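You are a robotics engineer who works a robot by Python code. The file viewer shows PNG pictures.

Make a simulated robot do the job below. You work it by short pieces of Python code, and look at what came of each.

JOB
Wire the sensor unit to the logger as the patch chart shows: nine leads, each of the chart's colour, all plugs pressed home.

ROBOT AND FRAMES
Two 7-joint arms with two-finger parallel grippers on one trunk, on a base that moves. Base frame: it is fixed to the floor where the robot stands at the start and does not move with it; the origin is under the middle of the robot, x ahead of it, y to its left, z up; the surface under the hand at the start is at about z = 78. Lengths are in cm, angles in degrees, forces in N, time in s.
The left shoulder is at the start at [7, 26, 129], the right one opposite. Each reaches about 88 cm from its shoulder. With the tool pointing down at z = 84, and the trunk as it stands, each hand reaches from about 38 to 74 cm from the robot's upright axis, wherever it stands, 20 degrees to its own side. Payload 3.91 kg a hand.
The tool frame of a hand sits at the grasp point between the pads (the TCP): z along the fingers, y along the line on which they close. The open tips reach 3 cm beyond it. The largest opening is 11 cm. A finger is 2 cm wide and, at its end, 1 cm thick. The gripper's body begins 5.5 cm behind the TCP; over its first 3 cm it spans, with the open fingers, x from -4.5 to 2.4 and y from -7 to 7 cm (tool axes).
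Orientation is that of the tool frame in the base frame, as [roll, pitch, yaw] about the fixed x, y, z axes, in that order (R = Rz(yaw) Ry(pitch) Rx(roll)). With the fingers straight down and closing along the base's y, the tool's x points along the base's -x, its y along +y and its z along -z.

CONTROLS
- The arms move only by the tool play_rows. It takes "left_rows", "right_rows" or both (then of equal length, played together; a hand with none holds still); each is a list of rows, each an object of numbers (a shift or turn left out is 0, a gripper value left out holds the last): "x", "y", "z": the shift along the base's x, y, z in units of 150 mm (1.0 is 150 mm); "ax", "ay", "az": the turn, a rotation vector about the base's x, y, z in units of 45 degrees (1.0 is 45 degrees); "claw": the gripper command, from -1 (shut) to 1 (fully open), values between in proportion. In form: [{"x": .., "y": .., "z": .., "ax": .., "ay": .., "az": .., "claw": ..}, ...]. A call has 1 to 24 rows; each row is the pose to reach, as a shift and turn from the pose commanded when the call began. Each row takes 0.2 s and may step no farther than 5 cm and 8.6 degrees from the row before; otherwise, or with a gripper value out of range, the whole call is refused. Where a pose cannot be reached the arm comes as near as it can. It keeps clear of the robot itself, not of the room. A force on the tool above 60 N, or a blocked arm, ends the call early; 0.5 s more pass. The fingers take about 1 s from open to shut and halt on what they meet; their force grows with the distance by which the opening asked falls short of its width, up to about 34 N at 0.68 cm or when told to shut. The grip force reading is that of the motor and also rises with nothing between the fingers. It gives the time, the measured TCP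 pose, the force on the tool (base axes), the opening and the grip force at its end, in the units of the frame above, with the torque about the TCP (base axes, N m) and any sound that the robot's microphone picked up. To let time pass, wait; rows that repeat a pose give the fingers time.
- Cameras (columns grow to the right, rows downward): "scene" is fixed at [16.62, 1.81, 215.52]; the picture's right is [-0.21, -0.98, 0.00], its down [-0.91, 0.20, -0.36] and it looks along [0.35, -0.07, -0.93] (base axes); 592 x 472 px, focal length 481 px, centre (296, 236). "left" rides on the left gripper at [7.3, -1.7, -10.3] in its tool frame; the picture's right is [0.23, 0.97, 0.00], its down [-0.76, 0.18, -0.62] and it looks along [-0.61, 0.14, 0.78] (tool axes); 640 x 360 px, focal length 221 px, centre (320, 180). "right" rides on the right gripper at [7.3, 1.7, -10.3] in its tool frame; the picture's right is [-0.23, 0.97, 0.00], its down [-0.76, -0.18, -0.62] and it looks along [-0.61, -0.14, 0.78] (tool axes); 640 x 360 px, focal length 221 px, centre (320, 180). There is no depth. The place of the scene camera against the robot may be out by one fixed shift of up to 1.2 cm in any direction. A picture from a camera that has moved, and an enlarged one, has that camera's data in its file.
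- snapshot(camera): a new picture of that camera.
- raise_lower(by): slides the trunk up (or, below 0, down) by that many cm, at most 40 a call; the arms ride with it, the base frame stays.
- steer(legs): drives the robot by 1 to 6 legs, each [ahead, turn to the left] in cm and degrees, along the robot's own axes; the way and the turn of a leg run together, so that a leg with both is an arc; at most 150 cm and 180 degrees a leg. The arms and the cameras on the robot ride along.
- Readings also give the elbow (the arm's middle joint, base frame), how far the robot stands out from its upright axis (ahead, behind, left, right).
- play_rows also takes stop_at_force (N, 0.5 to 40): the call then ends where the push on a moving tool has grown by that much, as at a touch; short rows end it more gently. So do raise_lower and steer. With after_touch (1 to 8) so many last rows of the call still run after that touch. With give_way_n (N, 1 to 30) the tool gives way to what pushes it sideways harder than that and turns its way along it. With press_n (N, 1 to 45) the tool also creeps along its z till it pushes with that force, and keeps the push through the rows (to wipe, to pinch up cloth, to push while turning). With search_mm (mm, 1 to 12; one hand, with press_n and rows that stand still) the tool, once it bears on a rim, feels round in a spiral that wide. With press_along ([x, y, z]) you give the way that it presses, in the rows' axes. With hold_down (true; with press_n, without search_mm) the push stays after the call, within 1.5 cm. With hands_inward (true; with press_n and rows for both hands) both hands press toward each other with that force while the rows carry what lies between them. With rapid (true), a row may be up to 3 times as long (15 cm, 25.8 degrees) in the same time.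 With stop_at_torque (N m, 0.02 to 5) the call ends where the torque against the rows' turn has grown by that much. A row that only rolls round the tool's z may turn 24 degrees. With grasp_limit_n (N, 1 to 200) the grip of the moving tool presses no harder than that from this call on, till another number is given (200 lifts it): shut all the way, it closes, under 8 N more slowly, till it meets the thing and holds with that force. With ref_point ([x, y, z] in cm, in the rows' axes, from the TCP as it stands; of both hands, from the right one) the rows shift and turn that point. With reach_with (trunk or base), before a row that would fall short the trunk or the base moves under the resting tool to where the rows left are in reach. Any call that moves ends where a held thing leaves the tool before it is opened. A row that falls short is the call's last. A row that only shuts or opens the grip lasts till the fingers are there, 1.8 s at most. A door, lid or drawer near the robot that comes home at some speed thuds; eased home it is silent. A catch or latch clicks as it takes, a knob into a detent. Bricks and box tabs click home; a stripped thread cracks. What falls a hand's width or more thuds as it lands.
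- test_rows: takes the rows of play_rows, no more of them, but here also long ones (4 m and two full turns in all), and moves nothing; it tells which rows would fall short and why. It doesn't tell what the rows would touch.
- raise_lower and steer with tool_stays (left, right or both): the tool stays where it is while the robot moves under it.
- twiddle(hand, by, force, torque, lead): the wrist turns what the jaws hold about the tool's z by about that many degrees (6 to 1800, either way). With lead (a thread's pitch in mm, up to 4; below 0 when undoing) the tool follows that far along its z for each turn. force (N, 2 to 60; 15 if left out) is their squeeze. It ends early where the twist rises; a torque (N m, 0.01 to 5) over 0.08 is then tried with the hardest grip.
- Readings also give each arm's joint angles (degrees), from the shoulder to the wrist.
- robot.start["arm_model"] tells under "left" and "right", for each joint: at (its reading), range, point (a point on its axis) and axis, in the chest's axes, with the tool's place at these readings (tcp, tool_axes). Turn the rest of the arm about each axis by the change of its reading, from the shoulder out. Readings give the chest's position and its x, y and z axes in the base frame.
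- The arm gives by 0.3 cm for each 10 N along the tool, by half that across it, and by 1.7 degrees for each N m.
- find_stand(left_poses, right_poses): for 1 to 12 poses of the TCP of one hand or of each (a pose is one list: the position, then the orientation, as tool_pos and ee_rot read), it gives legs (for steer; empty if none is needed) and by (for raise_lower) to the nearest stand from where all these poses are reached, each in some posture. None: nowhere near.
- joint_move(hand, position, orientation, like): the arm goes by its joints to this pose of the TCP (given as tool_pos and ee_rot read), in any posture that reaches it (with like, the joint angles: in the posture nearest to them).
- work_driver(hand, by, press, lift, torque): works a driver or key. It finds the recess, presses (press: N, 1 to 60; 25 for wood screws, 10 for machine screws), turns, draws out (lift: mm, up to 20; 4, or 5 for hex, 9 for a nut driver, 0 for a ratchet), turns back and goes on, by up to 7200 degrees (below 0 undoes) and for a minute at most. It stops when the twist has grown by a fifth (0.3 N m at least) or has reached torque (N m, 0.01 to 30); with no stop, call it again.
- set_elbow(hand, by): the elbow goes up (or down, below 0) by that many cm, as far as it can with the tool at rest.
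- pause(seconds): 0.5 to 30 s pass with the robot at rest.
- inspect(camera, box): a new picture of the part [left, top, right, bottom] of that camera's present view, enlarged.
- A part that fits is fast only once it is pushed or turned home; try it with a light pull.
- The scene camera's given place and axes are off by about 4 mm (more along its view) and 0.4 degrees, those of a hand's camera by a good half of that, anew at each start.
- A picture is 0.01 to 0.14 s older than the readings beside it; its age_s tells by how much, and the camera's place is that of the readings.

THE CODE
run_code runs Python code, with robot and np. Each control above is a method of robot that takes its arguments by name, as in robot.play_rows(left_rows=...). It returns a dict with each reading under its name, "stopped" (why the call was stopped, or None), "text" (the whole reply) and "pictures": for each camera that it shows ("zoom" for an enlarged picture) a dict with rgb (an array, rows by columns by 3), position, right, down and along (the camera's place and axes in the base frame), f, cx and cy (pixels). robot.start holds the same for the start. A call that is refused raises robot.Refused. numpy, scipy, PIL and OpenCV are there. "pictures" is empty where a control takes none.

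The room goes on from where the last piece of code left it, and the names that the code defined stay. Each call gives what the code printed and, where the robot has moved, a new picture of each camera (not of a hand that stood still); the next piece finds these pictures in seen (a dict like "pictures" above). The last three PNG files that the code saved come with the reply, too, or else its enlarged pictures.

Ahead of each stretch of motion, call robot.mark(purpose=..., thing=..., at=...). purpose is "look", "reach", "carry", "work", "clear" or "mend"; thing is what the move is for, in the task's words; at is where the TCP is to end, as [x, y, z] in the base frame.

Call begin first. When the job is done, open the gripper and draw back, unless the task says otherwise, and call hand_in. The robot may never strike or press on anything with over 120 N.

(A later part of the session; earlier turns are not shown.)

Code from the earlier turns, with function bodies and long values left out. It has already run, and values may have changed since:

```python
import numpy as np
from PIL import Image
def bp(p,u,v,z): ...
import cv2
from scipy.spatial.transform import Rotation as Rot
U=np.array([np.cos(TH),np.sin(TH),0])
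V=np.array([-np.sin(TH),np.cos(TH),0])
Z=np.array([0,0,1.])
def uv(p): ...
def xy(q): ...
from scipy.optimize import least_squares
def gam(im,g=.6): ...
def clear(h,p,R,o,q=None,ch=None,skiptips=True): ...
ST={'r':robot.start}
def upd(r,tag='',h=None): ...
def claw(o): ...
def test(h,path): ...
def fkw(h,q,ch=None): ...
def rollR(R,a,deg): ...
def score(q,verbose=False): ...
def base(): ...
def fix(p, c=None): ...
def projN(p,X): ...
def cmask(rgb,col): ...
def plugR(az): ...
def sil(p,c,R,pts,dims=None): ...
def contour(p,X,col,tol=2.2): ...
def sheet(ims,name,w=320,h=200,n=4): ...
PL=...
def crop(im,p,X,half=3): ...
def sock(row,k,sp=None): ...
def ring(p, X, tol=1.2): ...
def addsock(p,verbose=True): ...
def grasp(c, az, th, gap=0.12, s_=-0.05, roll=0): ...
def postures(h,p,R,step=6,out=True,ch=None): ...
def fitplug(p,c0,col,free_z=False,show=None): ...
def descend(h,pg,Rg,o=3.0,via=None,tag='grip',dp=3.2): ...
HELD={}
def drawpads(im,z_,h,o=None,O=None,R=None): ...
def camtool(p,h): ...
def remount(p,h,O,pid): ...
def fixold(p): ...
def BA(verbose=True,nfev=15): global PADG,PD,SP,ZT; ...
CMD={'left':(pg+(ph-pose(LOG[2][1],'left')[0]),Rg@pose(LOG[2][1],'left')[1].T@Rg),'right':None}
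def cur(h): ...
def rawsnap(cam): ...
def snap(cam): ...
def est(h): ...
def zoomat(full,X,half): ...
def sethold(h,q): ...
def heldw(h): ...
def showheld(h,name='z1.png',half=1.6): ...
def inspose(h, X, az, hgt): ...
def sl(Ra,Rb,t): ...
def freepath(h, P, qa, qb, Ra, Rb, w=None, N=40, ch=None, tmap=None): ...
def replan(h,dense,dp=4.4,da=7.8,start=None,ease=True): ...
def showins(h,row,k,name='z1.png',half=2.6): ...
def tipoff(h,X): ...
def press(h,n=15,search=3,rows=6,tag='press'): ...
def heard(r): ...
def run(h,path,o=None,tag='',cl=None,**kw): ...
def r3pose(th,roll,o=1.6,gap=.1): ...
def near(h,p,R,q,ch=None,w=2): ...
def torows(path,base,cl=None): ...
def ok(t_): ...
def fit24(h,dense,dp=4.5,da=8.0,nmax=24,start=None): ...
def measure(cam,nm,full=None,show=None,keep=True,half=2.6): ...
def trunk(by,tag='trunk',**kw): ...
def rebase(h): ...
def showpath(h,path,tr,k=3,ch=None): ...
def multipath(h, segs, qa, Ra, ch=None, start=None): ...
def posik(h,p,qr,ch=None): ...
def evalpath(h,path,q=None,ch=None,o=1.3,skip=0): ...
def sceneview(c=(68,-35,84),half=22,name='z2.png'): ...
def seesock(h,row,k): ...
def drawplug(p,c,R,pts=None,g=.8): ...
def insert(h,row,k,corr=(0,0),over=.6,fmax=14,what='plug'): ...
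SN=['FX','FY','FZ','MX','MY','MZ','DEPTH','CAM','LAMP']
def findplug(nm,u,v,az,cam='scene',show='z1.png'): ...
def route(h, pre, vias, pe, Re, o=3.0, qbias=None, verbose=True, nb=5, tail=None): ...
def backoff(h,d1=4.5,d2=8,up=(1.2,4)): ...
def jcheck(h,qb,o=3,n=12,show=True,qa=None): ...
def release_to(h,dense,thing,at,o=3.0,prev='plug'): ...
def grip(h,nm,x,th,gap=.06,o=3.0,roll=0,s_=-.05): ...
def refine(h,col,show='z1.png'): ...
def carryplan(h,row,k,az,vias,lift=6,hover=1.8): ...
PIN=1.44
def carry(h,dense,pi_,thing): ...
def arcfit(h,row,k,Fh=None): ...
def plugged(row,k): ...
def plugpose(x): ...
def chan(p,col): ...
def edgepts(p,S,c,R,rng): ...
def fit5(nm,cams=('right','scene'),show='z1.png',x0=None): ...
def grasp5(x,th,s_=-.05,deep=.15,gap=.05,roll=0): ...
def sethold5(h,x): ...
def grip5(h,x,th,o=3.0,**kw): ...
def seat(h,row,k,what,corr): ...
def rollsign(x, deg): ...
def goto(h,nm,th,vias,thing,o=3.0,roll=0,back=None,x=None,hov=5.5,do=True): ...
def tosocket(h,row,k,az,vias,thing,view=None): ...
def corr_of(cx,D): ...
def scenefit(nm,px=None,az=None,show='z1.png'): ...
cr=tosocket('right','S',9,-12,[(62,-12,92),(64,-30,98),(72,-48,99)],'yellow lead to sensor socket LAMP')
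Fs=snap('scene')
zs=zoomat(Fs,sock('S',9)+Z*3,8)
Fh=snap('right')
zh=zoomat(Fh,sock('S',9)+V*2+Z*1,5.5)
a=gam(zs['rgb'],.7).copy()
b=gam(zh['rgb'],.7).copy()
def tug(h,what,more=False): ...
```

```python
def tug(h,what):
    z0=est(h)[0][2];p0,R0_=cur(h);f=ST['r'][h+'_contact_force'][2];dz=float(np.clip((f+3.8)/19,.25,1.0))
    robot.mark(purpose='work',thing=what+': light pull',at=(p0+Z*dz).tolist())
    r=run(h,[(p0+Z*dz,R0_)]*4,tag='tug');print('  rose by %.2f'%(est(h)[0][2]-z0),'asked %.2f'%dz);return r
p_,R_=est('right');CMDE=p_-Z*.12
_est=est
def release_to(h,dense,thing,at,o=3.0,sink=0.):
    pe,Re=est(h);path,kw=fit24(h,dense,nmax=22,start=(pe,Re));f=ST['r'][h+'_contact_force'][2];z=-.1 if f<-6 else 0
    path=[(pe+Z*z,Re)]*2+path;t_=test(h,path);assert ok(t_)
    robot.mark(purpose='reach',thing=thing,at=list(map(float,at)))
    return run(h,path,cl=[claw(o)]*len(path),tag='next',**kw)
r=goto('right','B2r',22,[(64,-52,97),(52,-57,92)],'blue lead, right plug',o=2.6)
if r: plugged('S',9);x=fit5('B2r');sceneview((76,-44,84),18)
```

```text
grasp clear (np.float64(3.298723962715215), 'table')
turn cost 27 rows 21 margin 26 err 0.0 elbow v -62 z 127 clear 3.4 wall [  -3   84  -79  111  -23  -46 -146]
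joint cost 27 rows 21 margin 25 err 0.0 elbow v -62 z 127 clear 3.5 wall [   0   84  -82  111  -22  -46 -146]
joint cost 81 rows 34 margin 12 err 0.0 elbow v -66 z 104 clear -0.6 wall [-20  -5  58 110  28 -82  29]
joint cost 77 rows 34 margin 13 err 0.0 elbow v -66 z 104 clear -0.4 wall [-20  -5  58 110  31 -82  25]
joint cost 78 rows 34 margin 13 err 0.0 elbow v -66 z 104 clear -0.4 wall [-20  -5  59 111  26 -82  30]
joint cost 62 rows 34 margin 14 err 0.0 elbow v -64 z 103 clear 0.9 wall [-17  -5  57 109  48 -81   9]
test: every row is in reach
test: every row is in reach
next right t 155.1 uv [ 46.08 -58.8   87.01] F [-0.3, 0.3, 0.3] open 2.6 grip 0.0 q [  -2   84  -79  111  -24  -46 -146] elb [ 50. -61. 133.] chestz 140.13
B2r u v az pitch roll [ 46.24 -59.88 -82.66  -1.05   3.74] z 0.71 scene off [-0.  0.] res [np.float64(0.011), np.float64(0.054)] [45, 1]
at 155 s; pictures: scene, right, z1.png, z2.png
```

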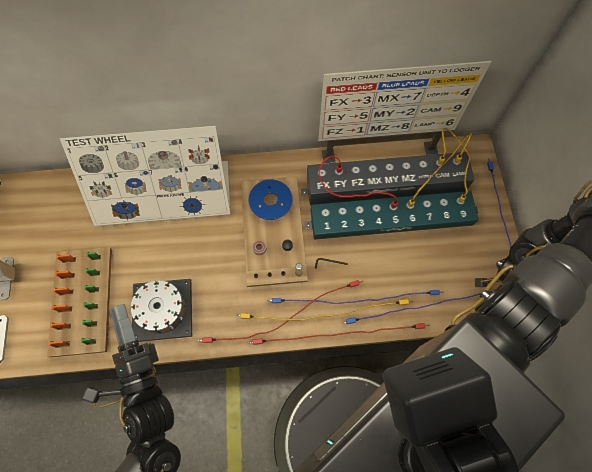

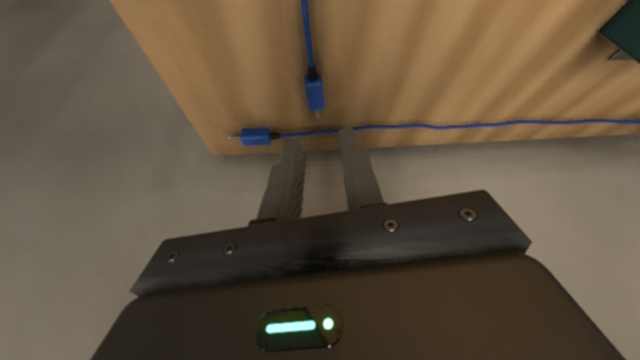

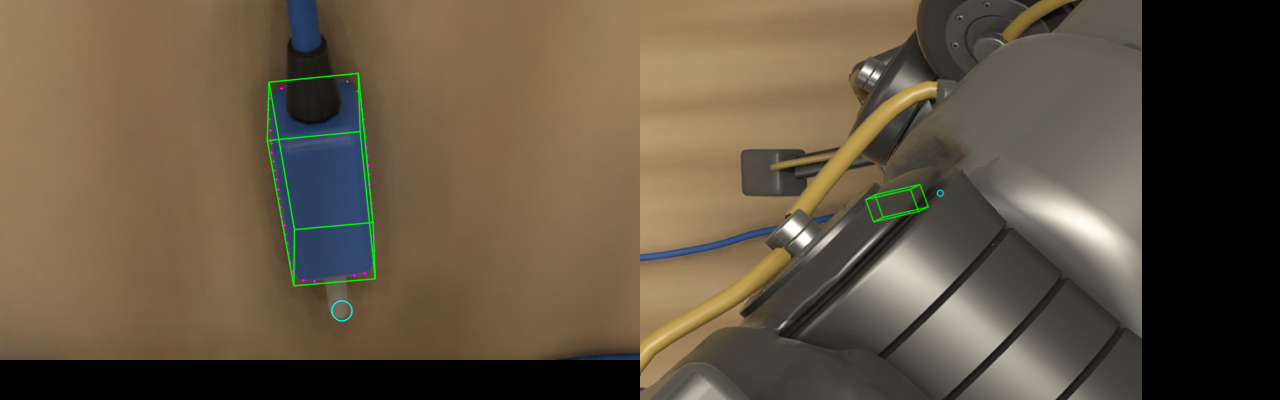

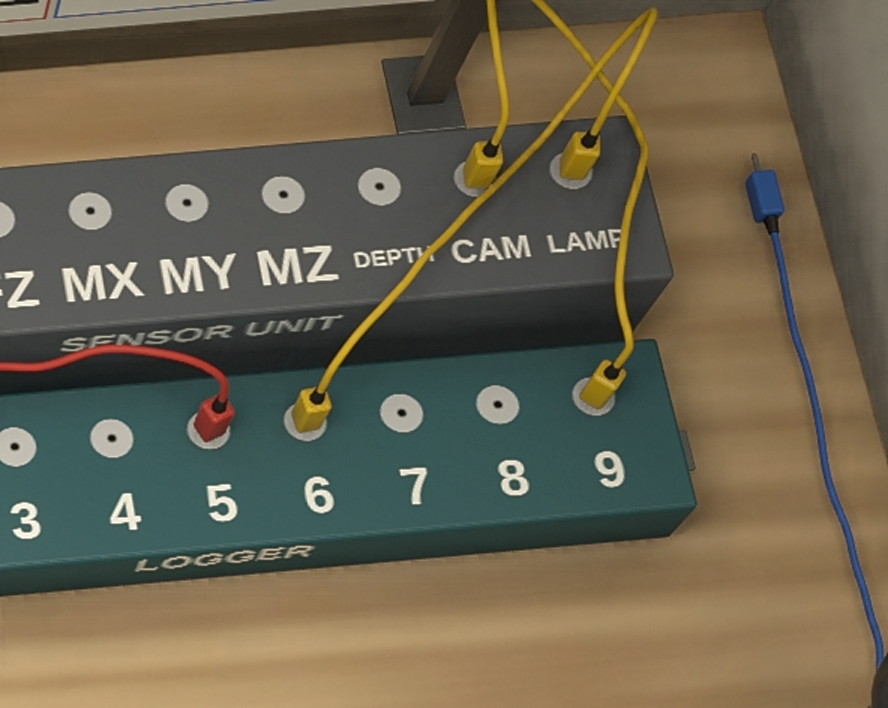

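```python
x[3]=0;x[4]=0;r=grip5('right',x,23,o=2.6);assert 1.2<r['right_opening']<1.45
zh=refine('right','B',show='z3.png')
cr=tosocket('right','L',8,0,[(49,-57,92),(60,-50,95)],'blue lead to logger socket 8',view=(62,-38,82));print(cr)
```

```text
rows 4 clear 3.3 table @3 ikerr 0.02 margins [64 65 68 35 57 70 28] qend [  -1   76  -78  100  -27  -43 -141] elbow end [ 49. -60. 128.] min v -61.0 min z 128.0
test: every row is in reach
grip right t 157.2 uv [ 46.11 -58.59  81.45] F [-0.1, -0.4, 0.4] open 1.28 grip 34.1 q [   2   76  -81  100  -28  -43 -139] elb [ 49. -60. 128.] chestz 139.86
held c [-0.1   0.    2.96] tilt 23.4
edges [(1, -0.35, np.float64(0.04)), (1, -0.25, np.float64(0.04)), (1, 0.25, np.float64(0.02)), (1, 0.35, np.float64(-0.23)), (-1, -0.42, np.float64(-0.05)), (-1, 0.42, np.float64(-0.02))]
shift along 0.02 up 0.02 (size -0.00) c [-0.13  0.    2.95]
seat clear (np.float64(0.45503007437184806), 'logger') [ 71.06 -46.47  88.46]
turn cost 29 rows 18 margin 15 err 0.0 elbow v -62 z 121 clear 2.6 pL9 [  1  64 -81  83  65 -39 -96]
joint cost 26 rows 18 margin 19 err 0.0 elbow v -62 z 121 clear 2.6 pL9 [  0  64 -80  83  65 -39 -96]
joint cost 29 rows 19 margin 14 err 0.0 elbow v -62 z 121 clear 2.6 pL9 [  1  64 -80  83  65 -39 -96]
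joint cost 26 rows 18 margin 19 err 0.0 elbow v -62 z 121 clear 2.6 pL9 [  1  64 -81  83  65 -39 -96]
joint cost 26 rows 18 margin 19 err 0.0 elbow v -62 z 121 clear 2.6 pL9 [  1  64 -81  83  65 -39 -96]
joint cost 33 rows 23 margin 14 err 0.0 elbow v -62 z 120 clear 2.6 pL9 [  0  64 -79  83  65 -39 -97]
rows 18 clear 2.6 pL9 @16 ikerr 0.00 margins [65 49 61 24 19 71 34] qend [  0  64 -80  83  65 -39 -96] elbow end [ 47. -57. 121.] min v -62.0 min z 121.0
test: every row is in reach
carry right t 161.3 uv [ 71.1  -46.44  88.54] F [-1.2, 0.6, 0.2] open 1.28 grip 34.1 q [  0  64 -80  83  64 -39 -96] elb [ 47. -58. 121.] chestz 139.97
  rim of L 8 seen - model [0.22 0.04] from 162 degrees
tip - socket [-0.04 -0.    1.84] axis [-0.01 -0.   -1.  ]
[0.22 0.04]
at 162 s; pictures: scene, right, z3.png, z2.png, z1.png
```

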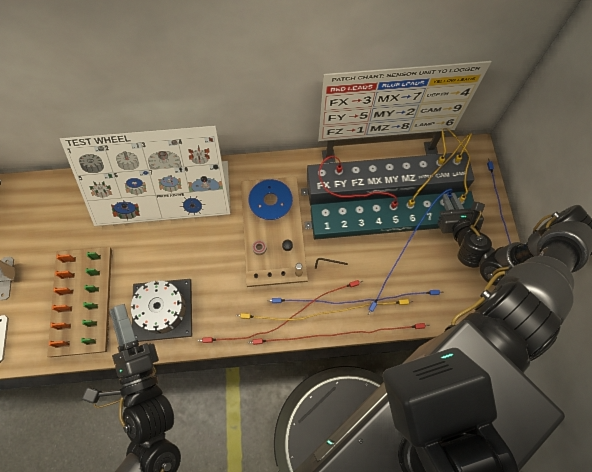

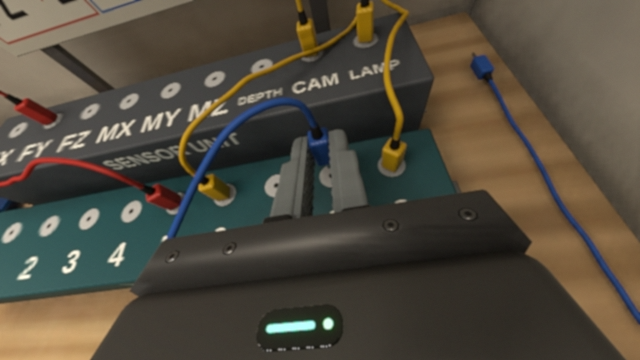

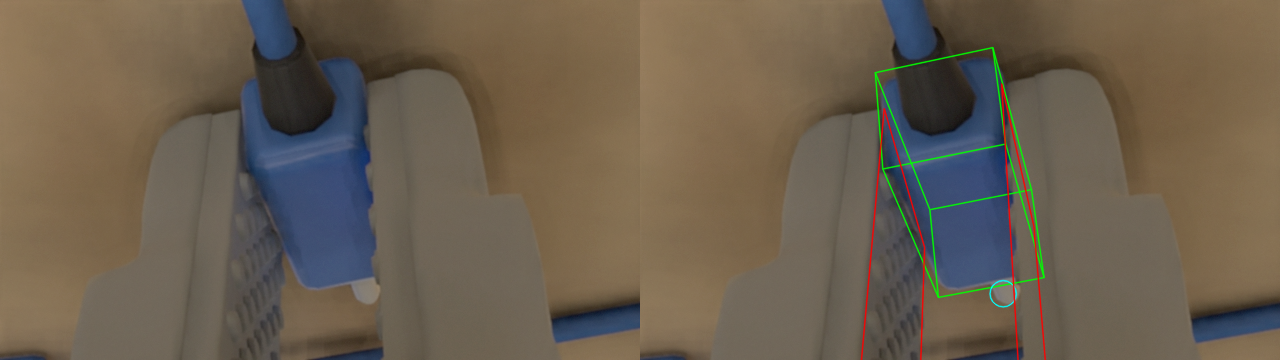

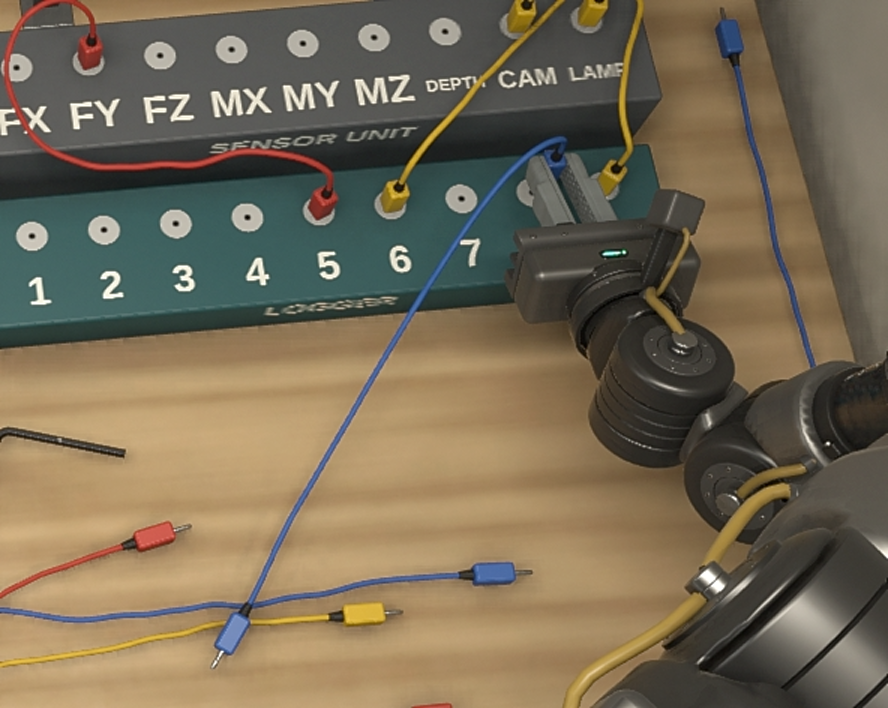

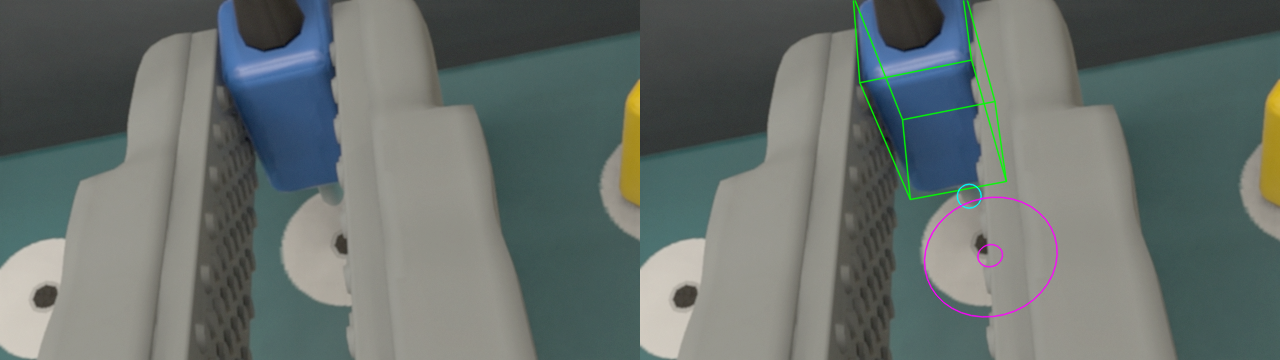

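```python
def rimpts(Fh,row,k):
    X=sock(row,k);z_=zoomat(Fh,X,1.8)
    if z_ is None: return None
    pf=fix(z_);g=cv2.GaussianBlur(z_['rgb'].astype(np.float32).min(2),(0,0),1.0);E=[];rs=np.linspace(.6,1.55,39);H,W=g.shape
    for a in np.radians(np.arange(0,360,6)):
        d=np.cos(a)*U+np.sin(a)*V;C=projN(pf,X+rs[:,None]*d)[0]-.5
        if C.min()<0 or C[:,0].max()>W-1 or C[:,1].max()>H-1: continue
        v=cv2.remap(g,C[:,0].astype(np.float32)[None],C[:,1].astype(np.float32)[None],cv2.INTER_LINEAR)[0];dv=(v[:-4]-v[4:])/(v[:-4]+v[4:]+1);dd=(v[:-4]-v[4:]);i=int(np.argmax(dv))
        if dv[i]>.1 and 4<i<len(dv)-4:
            i=i-2+int(np.argmax(dd[i-2:i+3]));w=np.maximum(dd[i-2:i+3]-dd[i]*.4,0);E.append((a,(rs[i:i+5]*w).sum()/w.sum()))
    if len(E)<10: return None
    E=np.array(E);P=np.stack([np.cos(E[:,0]),np.sin(E[:,0])],1)*E[:,1:]
    G=np.stack(np.meshgrid(*[np.linspace(-.4,.4,41)]*2),-1).reshape(-1,2);sc=(np.abs(np.linalg.norm(P[None]-G[:,None],axis=2)-1.08)<.025).sum(1);x=G[np.argmax(sc)]
    inl=np.abs(np.linalg.norm(P-x,axis=1)-1.08)<.04
    if inl.sum()<14: return None
    return X,X+P[inl,:1]*U+P[inl,1:]*V,pf['position']
def sockfit(h,row,k):
    Fh=snap(h);S=[(kk,rimpts(Fh,row,kk)) for kk in range(max(1,k-2),min(9,k+2)+1)];S=[(kk,s) for kk,s in S if s is not None]
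    if not S: print('  no rims seen');return np.zeros(3)
    def f(x):
        r=[x[:2]/.3,[x[2]/.13,(x[3]-1.08)/.015]]
        for kk,(X,P,o) in S:
            Q=o+(P-o)*((X[2]+x[2]-o[2])/(P[:,2]-o[2]))[:,None];r.append((np.linalg.norm((Q-X-xy([x[0],x[1],0]))[:,:2],axis=1)-x[3])/(.05+.05*abs(kk-k)))
        return np.concatenate(r)
    s=least_squares(f,[0,0,0,1.08],loss='soft_l1');print('  socket %s%d seen - model'%(row,k),s.x,'from',[(kk,len(q[1])) for kk,q in S]);return s.x[:3]
def insert(h,row,k,corr=(0,0,0),over=.6,fmax=14,what='plug'):
    X=sock(row,k)+xy(np.r_[corr,0][:3]);d=tipoff(h,X);p0,R0_=cur(h);lat=d*[1,1,0];H=d[2]
    zs=list(np.linspace(H,.35,max(1,int(np.ceil((H-.35)/.5)))+1)[1:])+[.1,-.15]+list(np.linspace(-.45,-PIN-over,7))
    path=[(p0-lat*min(1,(H-z)/max(H-.6,.2))+Z*(z-H),R0_) for z in zs]
    robot.mark(purpose='work',thing='%s into %s'%(what,('logger socket %d'%k) if row=='L' else 'sensor socket '+SN[k-1]),at=(p0-d-Z*PIN).tolist())
    r=run(h,path,tag='insert',stop_at_force=fmax);print('tip',uv(tipoff(h,X)),'torque',r[h+'_ft_torque']);return r
def tosocket(h,row,k,az,vias,thing,view=None):
    dense,pi_,Ri=carryplan(h,row,k,az,vias);r=carry(h,dense,pi_,thing)
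    q=uv(sock(row,k));sceneview(view or (q[0]-6,q[1],84),24);c=sockfit(h,row,k);showins(h,row,k);return c
cr=sockfit('right','L',8);print(uv(CMD['right'][0]),uv(est('right')[0]))
```

```text
socket L8 seen - model [ 0.25  0.01 -0.05  1.11] from [(6, 32), (7, 29), (8, 27), (9, 35)]
[ 71.06 -46.47  88.46] [ 71.07 -46.47  88.52]
at 162 s; pictures: 496_zoom.png, 497_zoom.png, 498_zoom.png
```

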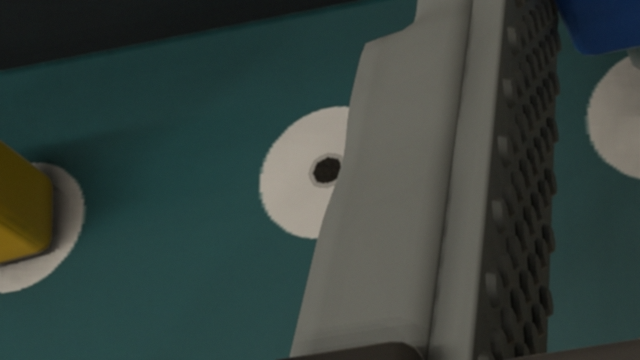

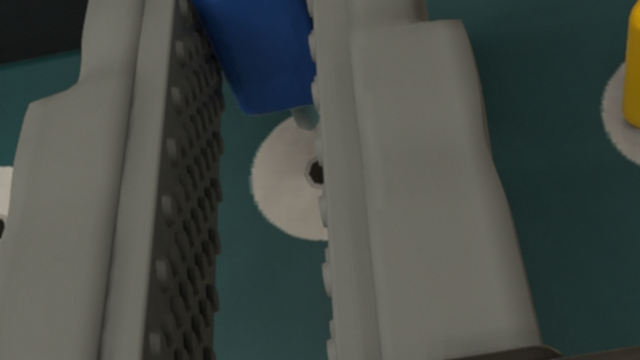

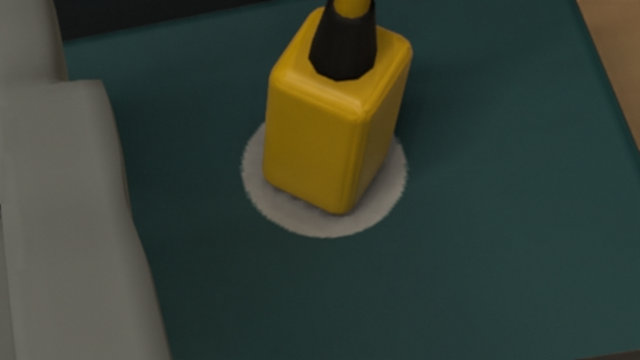

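```python
done=seat('right','L',8,'blue plug',cr)
Fs=snap('scene');g=uv(bp(fix(Fs),372,307,79));PL['B2l']=(g[0],g[1],145);x=fit5('B2l',cams=('scene',),x0=[g[0],g[1],145,5,0])
```

```text
insert right t 164.6 uv [ 71.17 -46.53  85.36] F [-0.4, 0.9, 1.6] open 1.27 grip 34.0 q [  0  59 -79  75  61 -36 -92] elb [ 46. -56. 118.] chestz 140.02
  STOPPED: stopped in row 13 (right hand): the force on the tool changed by as much as was asked; the commanded pose now lies on the row's line, as far along as the tool got
   ['heard: snap']
  off target by [-0.19 -0.07  0.83] 0.4
   []
tip [-0.21 -0.01 -1.27] torque [0.08, -0.09, -0.04]
tug right t 165.6 uv [ 71.21 -46.51  85.4 ] F [-3.1, -0.5, -3.0] open 1.27 grip 33.8 q [  0  60 -79  76  61 -37 -92] elb [ 47. -56. 118.] chestz 140.02
  rose by 0.14 asked 0.28
B2l u v az pitch roll [ 44.58 -20.68 142.58   6.44  -6.71] z 0.84 scene off [0. 0.] res [np.float64(0.002)] [46]
at 166 s; pictures: scene, right, z1.png
```

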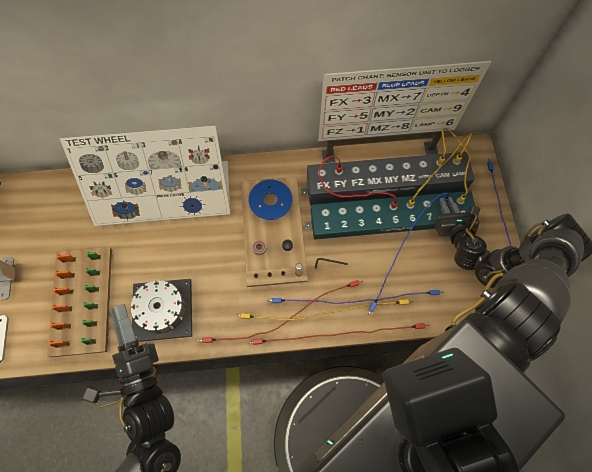

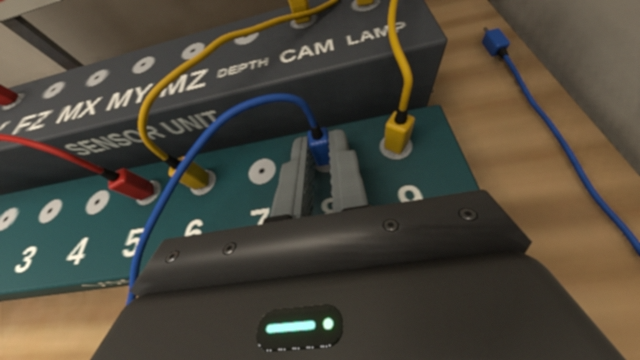

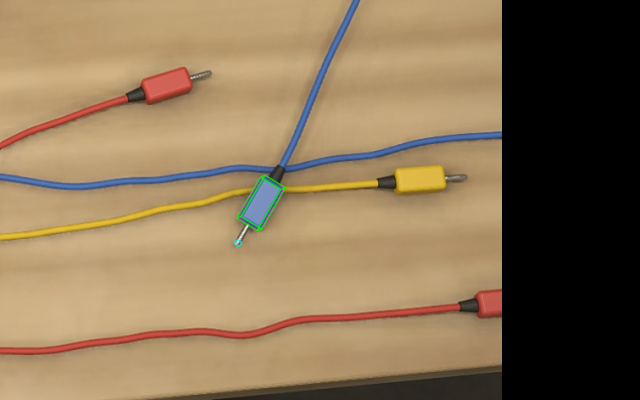

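```python
x[4]=0;x[3]=10;PL['B2l']=tuple(x[:3])
r=goto('right','B2l',30,[(54,-34,92)],'blue lead, free plug',o=2.8,x=x)
if r: plugged('L',8);x=fit5('B2l',x0=x);sceneview((76,-44,84),14)
```

```text
grasp clear (np.float64(3.583523350778947), 'table')
turn cost 39 rows 16 margin 1 err 0.0 elbow v -60 z 119 clear 5.5 wall [ 24  57 -66 113 -59 -23  19]
joint cost 43 rows 17 margin 1 err 0.0 elbow v -61 z 119 clear 4.2 wall [ 31  58 -76 113 -54 -22  21]
test: every row is in reach
test: every row is in reach
next right t 169.9 uv [ 45.79 -21.31  87.08] F [-0.1, -0.1, 0.8] open 2.75 grip 0.1 q [ 21  55 -60 112 -62 -24  18] elb [ 53. -50. 118.] chestz 140.18
B2l u v az pitch roll [ 44.49 -20.76 141.77   8.1   -9.36] z 0.89 scene off [0.08 0.08] res [np.float64(0.012), np.float64(0.012)] [42, 45]
at 170 s; pictures: scene, right, z1.png, z2.png
```

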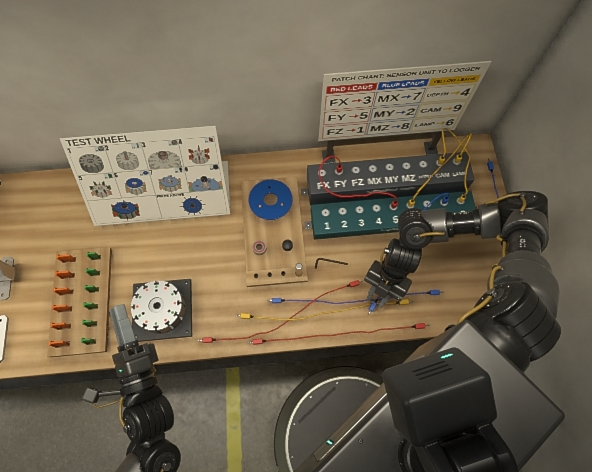

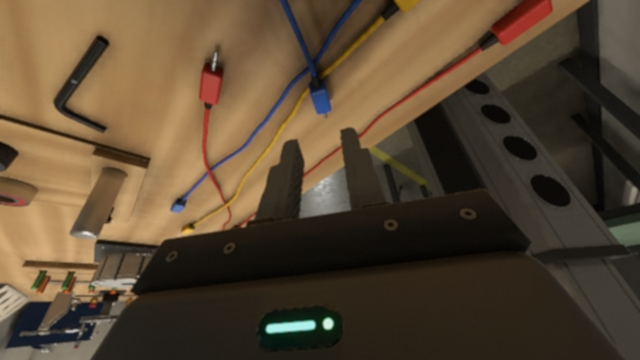

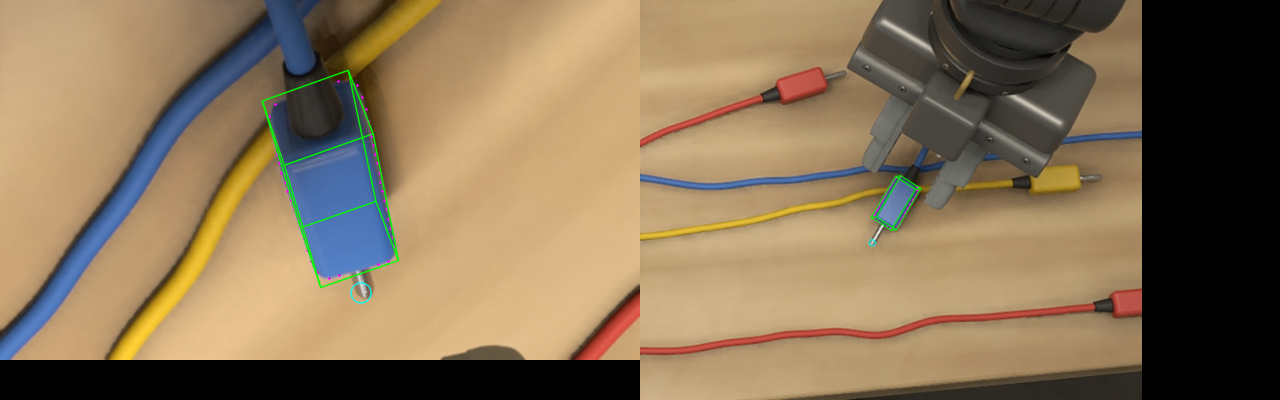

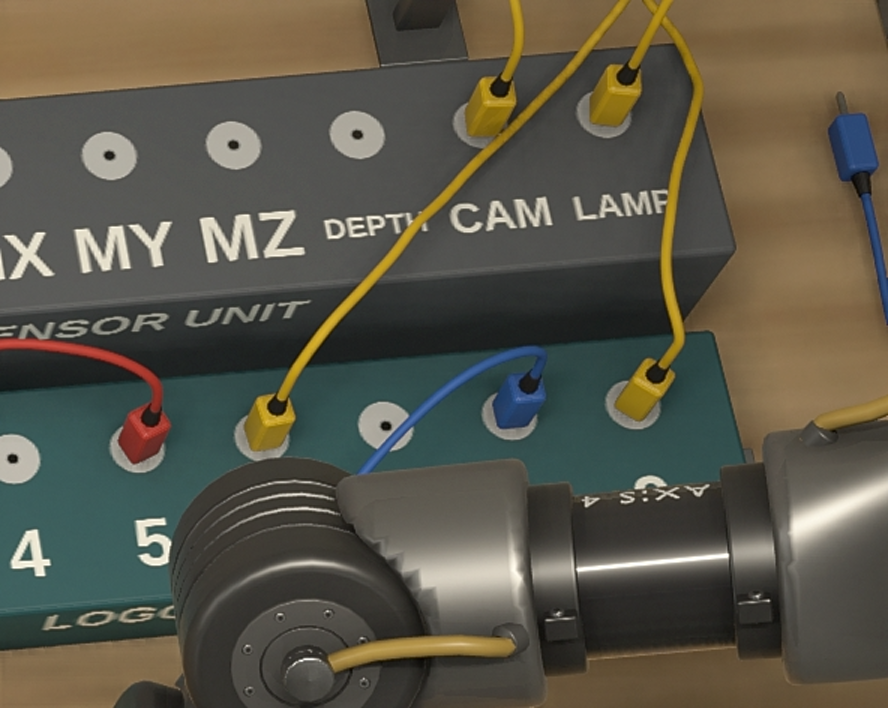

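```python
r=grip5('right',x,31,o=2.8,gap=.42);zh=refine('right','B',show='z1.png')
```

```text
rows 4 clear 3.6 table @3 ikerr 0.01 margins [ 83  75  86  34  24  92 157] qend [ 17  52 -61 101 -54 -20   6] elbow end [ 51. -49. 116.] min v -50.0 min z 116.0
test: every row is in reach
grip right t 172.1 uv [ 45.5  -21.53  81.51] F [0.1, -0.3, -0.1] open 1.28 grip 34.0 q [ 17  52 -61 100 -54 -20   6] elb [ 51. -49. 116.] chestz 140.18
held c [-0.16  0.    2.86] tilt 31.0
edges [(1, -0.35, np.float64(-0.03)), (1, -0.25, np.float64(-0.03)), (1, 0.25, np.float64(-0.01)), (1, 0.35, np.float64(-0.21)), (-1, -0.42, np.float64(0.01)), (-1, 0.42, np.float64(0.01))]
shift along -0.00 up -0.02 (size -0.01) c [-0.14  0.    2.87]
at 172 s; pictures: scene, right, z1.png
```

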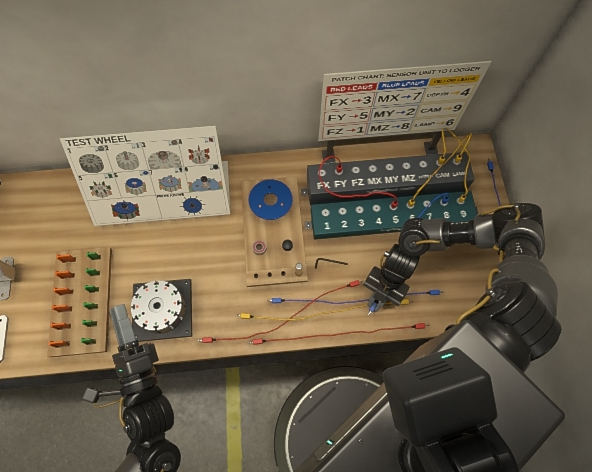

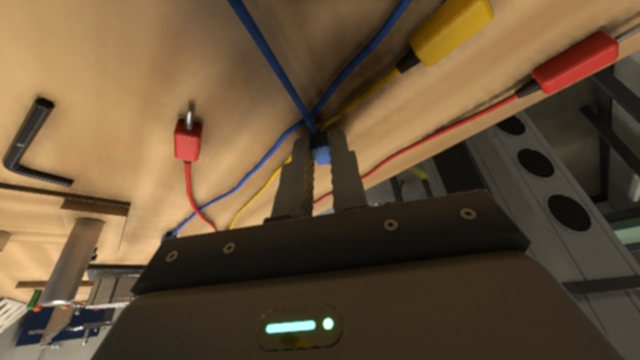

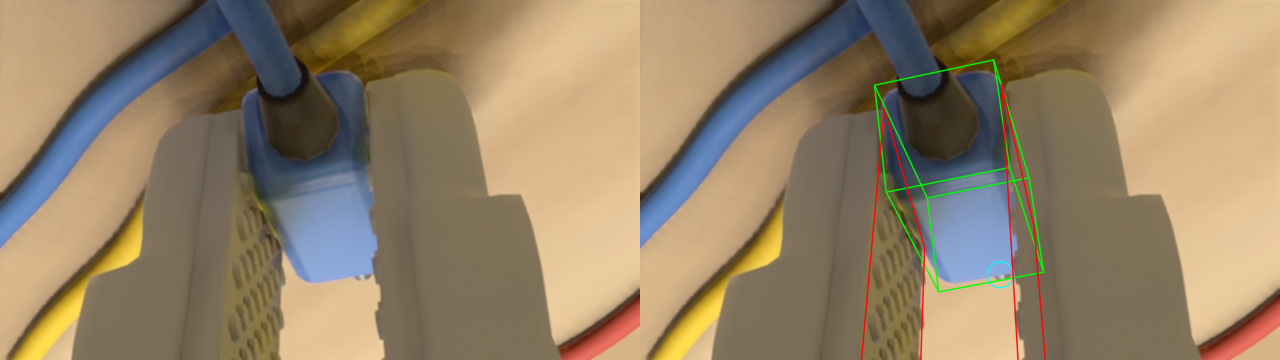

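```python
def tiltadj(h,deg):
    c,Rp=HELD[h];HELD[h]=(c,Rp@Rot.from_euler('Y',deg,degrees=True).as_matrix())
tiltadj('right',1.3)
cr=tosocket('right','S',6,-5,[(49,-24,93),(62,-32,100),(75,-35,100)],'blue lead to sensor socket MZ');print(cr)
```

```text
seat clear (np.float64(0.47837478920561693), 'sensor') [ 82.84 -35.91  92.82]
turn cost 36 rows 14 margin 1 err 0.0 elbow v -57 z 117 clear 3.7 sensor [ 29  66 -81  86  20 -52 -77]
joint cost 19 rows 15 margin 15 err 0.0 elbow v -61 z 118 clear 3.7 sensor [ 14  63 -57  86  21 -50 -90]
joint cost 19 rows 16 margin 15 err 0.0 elbow v -61 z 117 clear 3.7 sensor [ 13  62 -56  86  21 -50 -90]
joint cost 19 rows 16 margin 15 err 0.0 elbow v -61 z 117 clear 3.7 sensor [ 13  62 -55  86  21 -50 -91]
joint cost 20 rows 17 margin 15 err 0.0 elbow v -61 z 118 clear 3.7 sensor [ 12  62 -54  86  21 -50 -92]
joint cost 20 rows 18 margin 15 err 0.0 elbow v -61 z 118 clear 3.7 sensor [ 12  62 -54  86  21 -50 -92]
rows 15 clear 3.7 sensor @14 ikerr 0.02 margins [73 58 87 15 28 65 82] qend [ 14  63 -57  86  21 -50 -90] elbow end [ 52. -54. 121.] min v -61.0 min z 118.0
test: every row is in reach
carry right t 175.7 uv [ 82.7  -36.04  92.65] F [0.2, -0.3, -0.4] open 1.28 grip 33.8 q [ 16  63 -61  86  21 -51 -88] elb [ 52. -54. 122.] chestz 140.05
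  socket S6 seen - model [ 0.15  0.07 -0.1   1.1 ] from [(4, 35), (5, 33), (6, 16), (7, 42), (8, 37)]
tip - socket [-0.07 -0.08  1.69] axis [ 0. -0. -1.]
[ 0.15  0.07 -0.1 ]
at 176 s; pictures: scene, right, z2.png, z1.png
```

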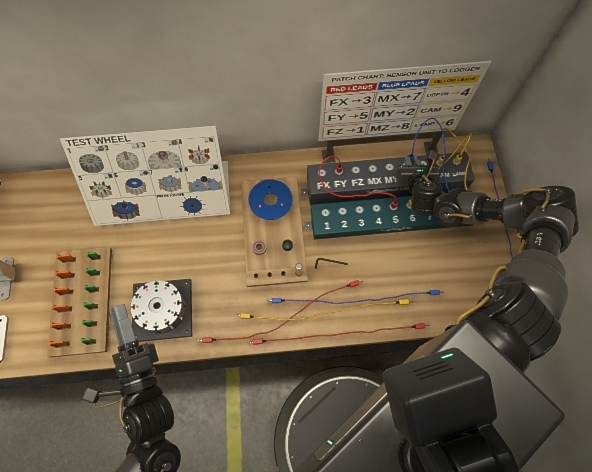

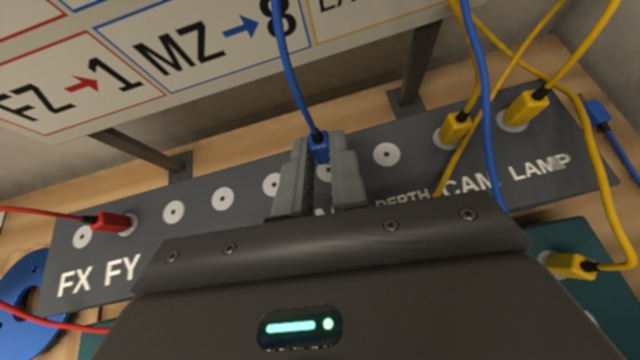

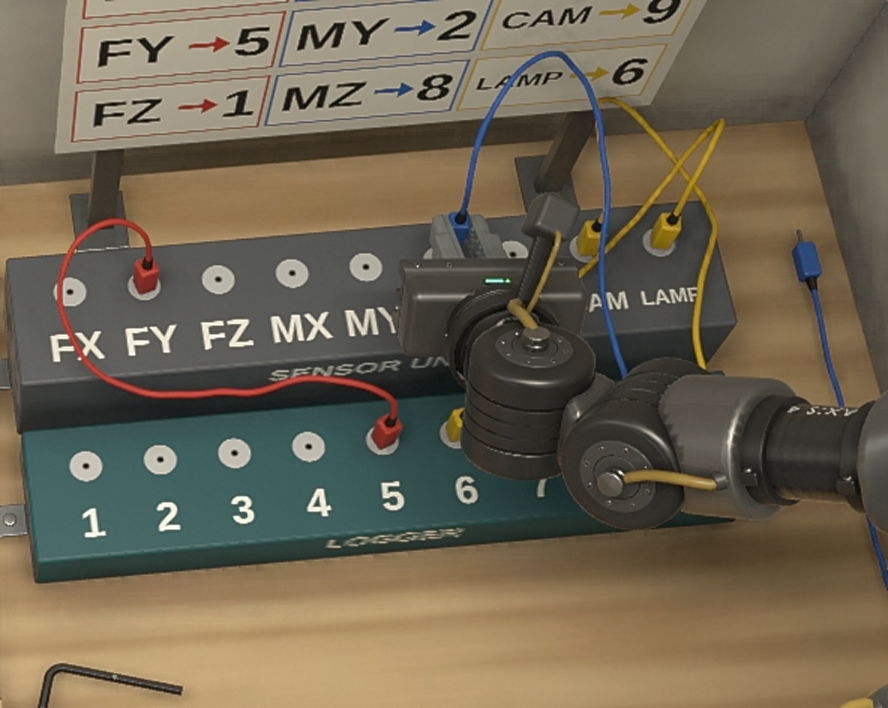

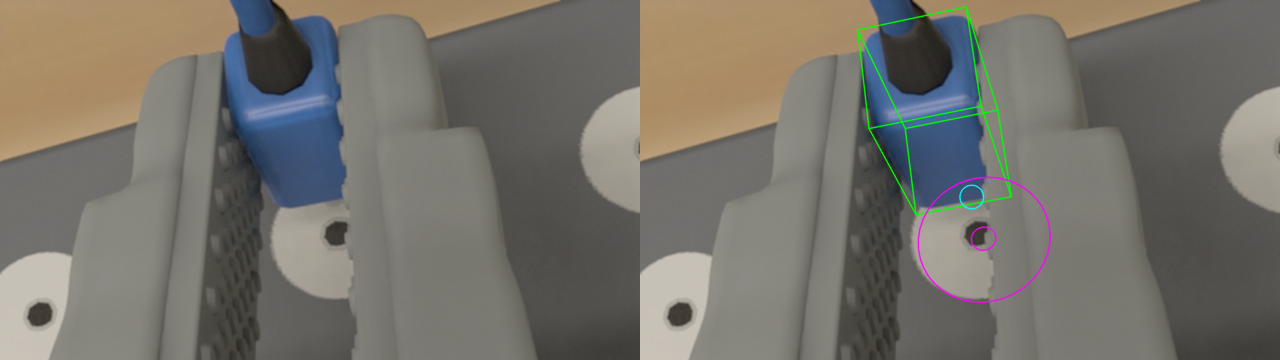

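```python
done=seat('right','S',6,'blue plug',cr)
for nm in('Y2r','Y2l','B1r','B1l','R2r','R2l','R1r','R1l'):
    x=scenefit(nm,show=None)
for nm,c,az in(('Y2l',PL['Y2l'][:2],80),('Y2r',(45,-31),-90),('Y2r',(45,-33),-120),('Y2r',(45,-33),-150),('R1r',(38,-34),-90),('R1r',(41,-32),-140),('R2r',(52,-17),-80),('R2l',PL['R2l'][:2],88),('R1l',PL['R1l'][:2],90)):
    o_=[]
    for th in(22,30):
        pg,Rg=grasp5([c[0],c[1],az,0,0],th);ps_=postures('right',pg,Rg,4);o_.append((np.round(ps_[0][0]).astype(int).tolist(),round(ps_[0][2])) if ps_ else None)
    print(nm,az,o_)
```

```text
insert right t 178.1 uv [ 82.98 -35.91  90.48] F [-3.3, -0.9, -2.0] open 1.28 grip 34.4 q [ 16  60 -61  82  22 -48 -88] elb [ 52. -53. 120.] chestz 140.02
  STOPPED: stopped in row 9 (right hand): the force on the tool changed by as much as was asked; the commanded pose now lies on the row's line, as far along as the tool got
  off target by [-0.09 -0.15  1.5 ] 0.4
   []
tip [-0.03 -0.01 -0.48] torque [0.02, 0.17, 0.02]
NO SNAP
plug scene [ 45.09 -29.83 -91.71] med res 0.017
plug scene [45.36 16.06 79.46] med res 0.014
plug scene [ 47.05 -39.21 -92.42] med res 0.030
plug scene [49.05  6.75 82.41] med res 0.042
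plug scene [ 51.9  -16.37 -78.31] med res 0.023
plug scene [39.56 27.01 87.79] med res 0.023
plug scene [ 37.82 -33.14 -90.42] med res 0.021
plug scene [37.82 12.96 89.7 ] med res 0.024
Y2l 80 [([43, 8, -83, 69, -39, -40, 76], 31), ([40, 13, -85, 74, -25, -39, 68], 36)]
Y2r -90 [([54, 36, -123, 105, -67, -35, -68], 17), ([59, 26, -133, 100, -68, -24, -60], 14)]
Y2r -120 [([52, 45, -116, 102, -61, -25, -56], 23), ([58, 38, -125, 96, -62, -14, -52], 22)]
Y2r -150 [([50, 52, -113, 100, -53, -15, -40], 31), ([54, 48, -117, 93, -56, -3, -40], 28)]
R1r -90 [([-30, 24, -20, 115, 2, -98, 152], 17), ([53, 24, -135, 107, -70, -32, -48], 12)]
R1r -140 [([48, 48, -112, 105, -58, -23, -40], 26), ([50, 44, -113, 98, -62, -13, -40], 22)]
R2r -80 [([64, 19, -125, 85, -68, -19, -80], 16), ([65, 10, -133, 78, -70, -10, -76], 14)]
R2l 88 [([41, -13, -69, 38, -34, -38, 48], 10), ([41, -7, -80, 48, -26, -32, 56], 16)]
R1l 90 [([36, 10, -81, 80, -40, -47, 68], 33), ([34, 15, -86, 84, -24, -43, 60], 38)]
at 178 s; pictures: scene, right, 562_zoom.png, 564_zoom.png, 566_zoom.png
```

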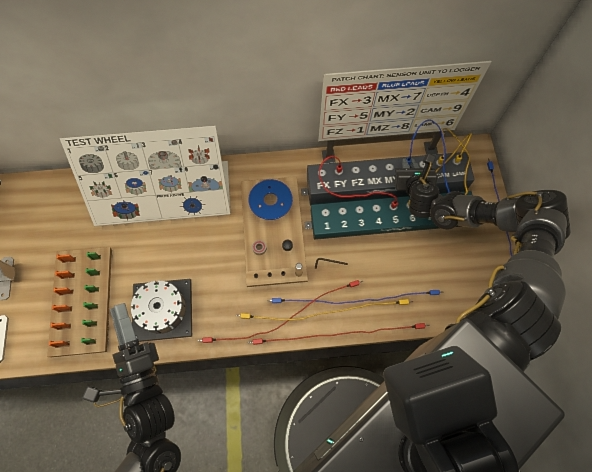

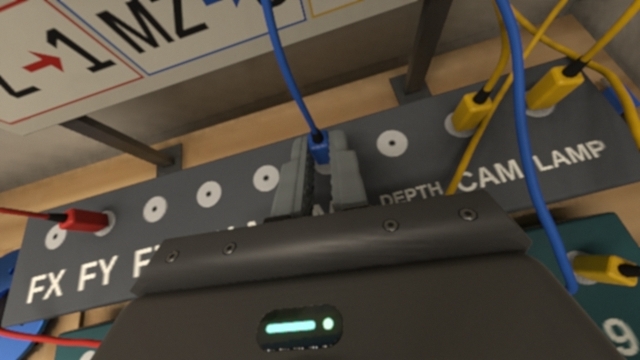

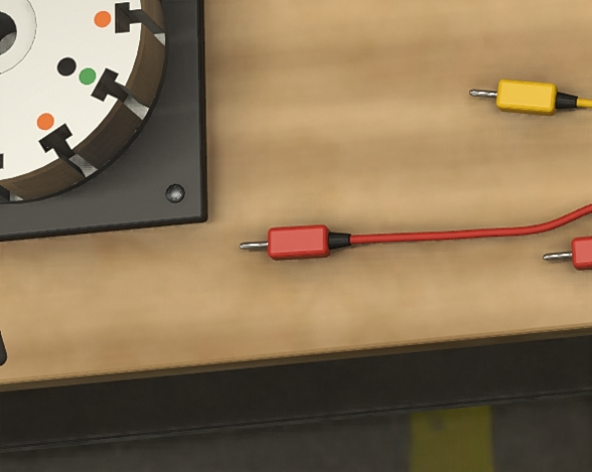

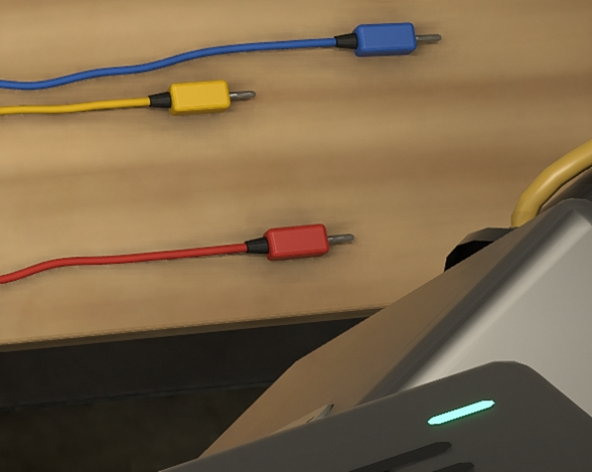

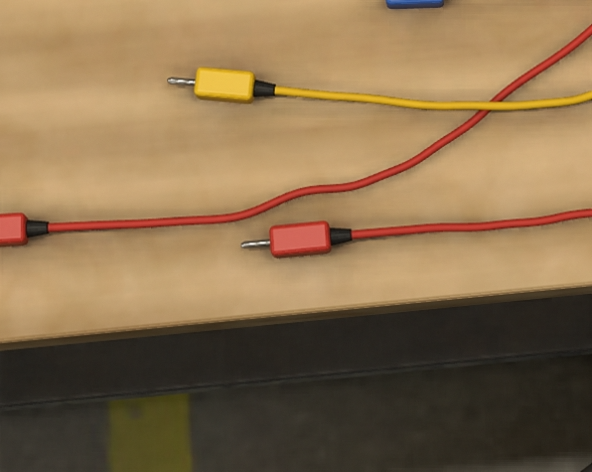

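```python
cr2=sockfit('right','S',6);zh=showheld('right','z2.png');z_=showins('right','S',6,half=2);print(ST['r']['right_contact_force'],ST['r']['right_ft_torque'])
```

```text
socket S6 seen - model [ 0.18  0.05 -0.15  1.11] from [(4, 45), (5, 39), (6, 17), (7, 55), (8, 39)]
tip - socket [ 0.12  0.06 -0.58] axis [-0.01 -0.   -1.  ]
[-3.3, -0.9, -2.0] [0.02, 0.17, 0.02]
at 178 s; pictures: z2.png, z1.png
```

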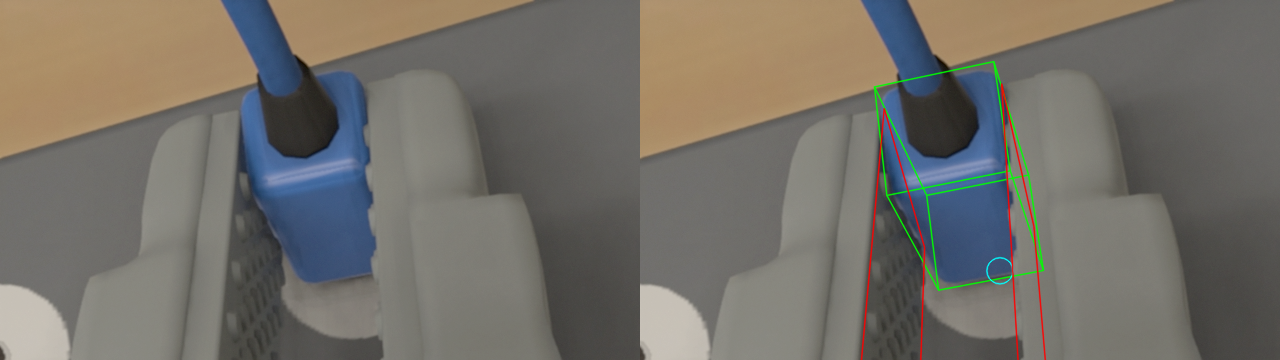

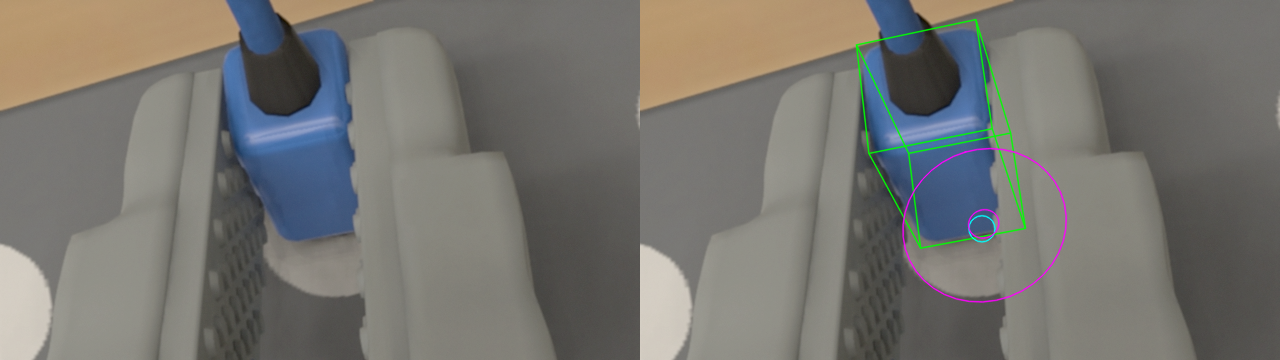

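```python
p0,R0_=cur('right');lat=xy([-.13,-.03,0])
robot.mark(purpose='work',thing='blue plug into sensor socket MZ',at=(p0-Z*1).tolist())
path=[(p0+lat-Z*z,R0_) for z in(.05,.25,.5,.75,.95,1.15,1.35,1.55)]
r=run('right',path,tag='push',stop_at_force=16);print('tip',uv(tipoff('right',sock('S',6)+xy(cr2))))
if any('snap' in x for x in heard(r)): tug('right','blue plug in sensor socket MZ')
z_=showins('right','S',6,half=2)
```

```text
push right t 180.0 uv [ 82.75 -35.9   89.6 ] F [-1.1, -0.5, 8.3] open 1.28 grip 33.8 q [ 16  59 -62  79  24 -47 -89] elb [ 52. -52. 119.] chestz 139.97
   ['heard: snap']
  off target by [-0.1  -0.02  0.7 ] 1.0
tip [-0.15 -0.03 -1.24]
tug right t 181.0 uv [ 82.81 -35.9   89.64] F [-2.1, 0.3, -2.4] open 1.28 grip 34.2 q [ 16  59 -62  80  23 -47 -89] elb [ 52. -52. 120.] chestz 139.96
  rose by 0.04 asked 0.64
tip - socket [ 0.02 -0.02 -1.39] axis [-0. -0. -1.]
at 181 s; pictures: scene, right, z1.png
```

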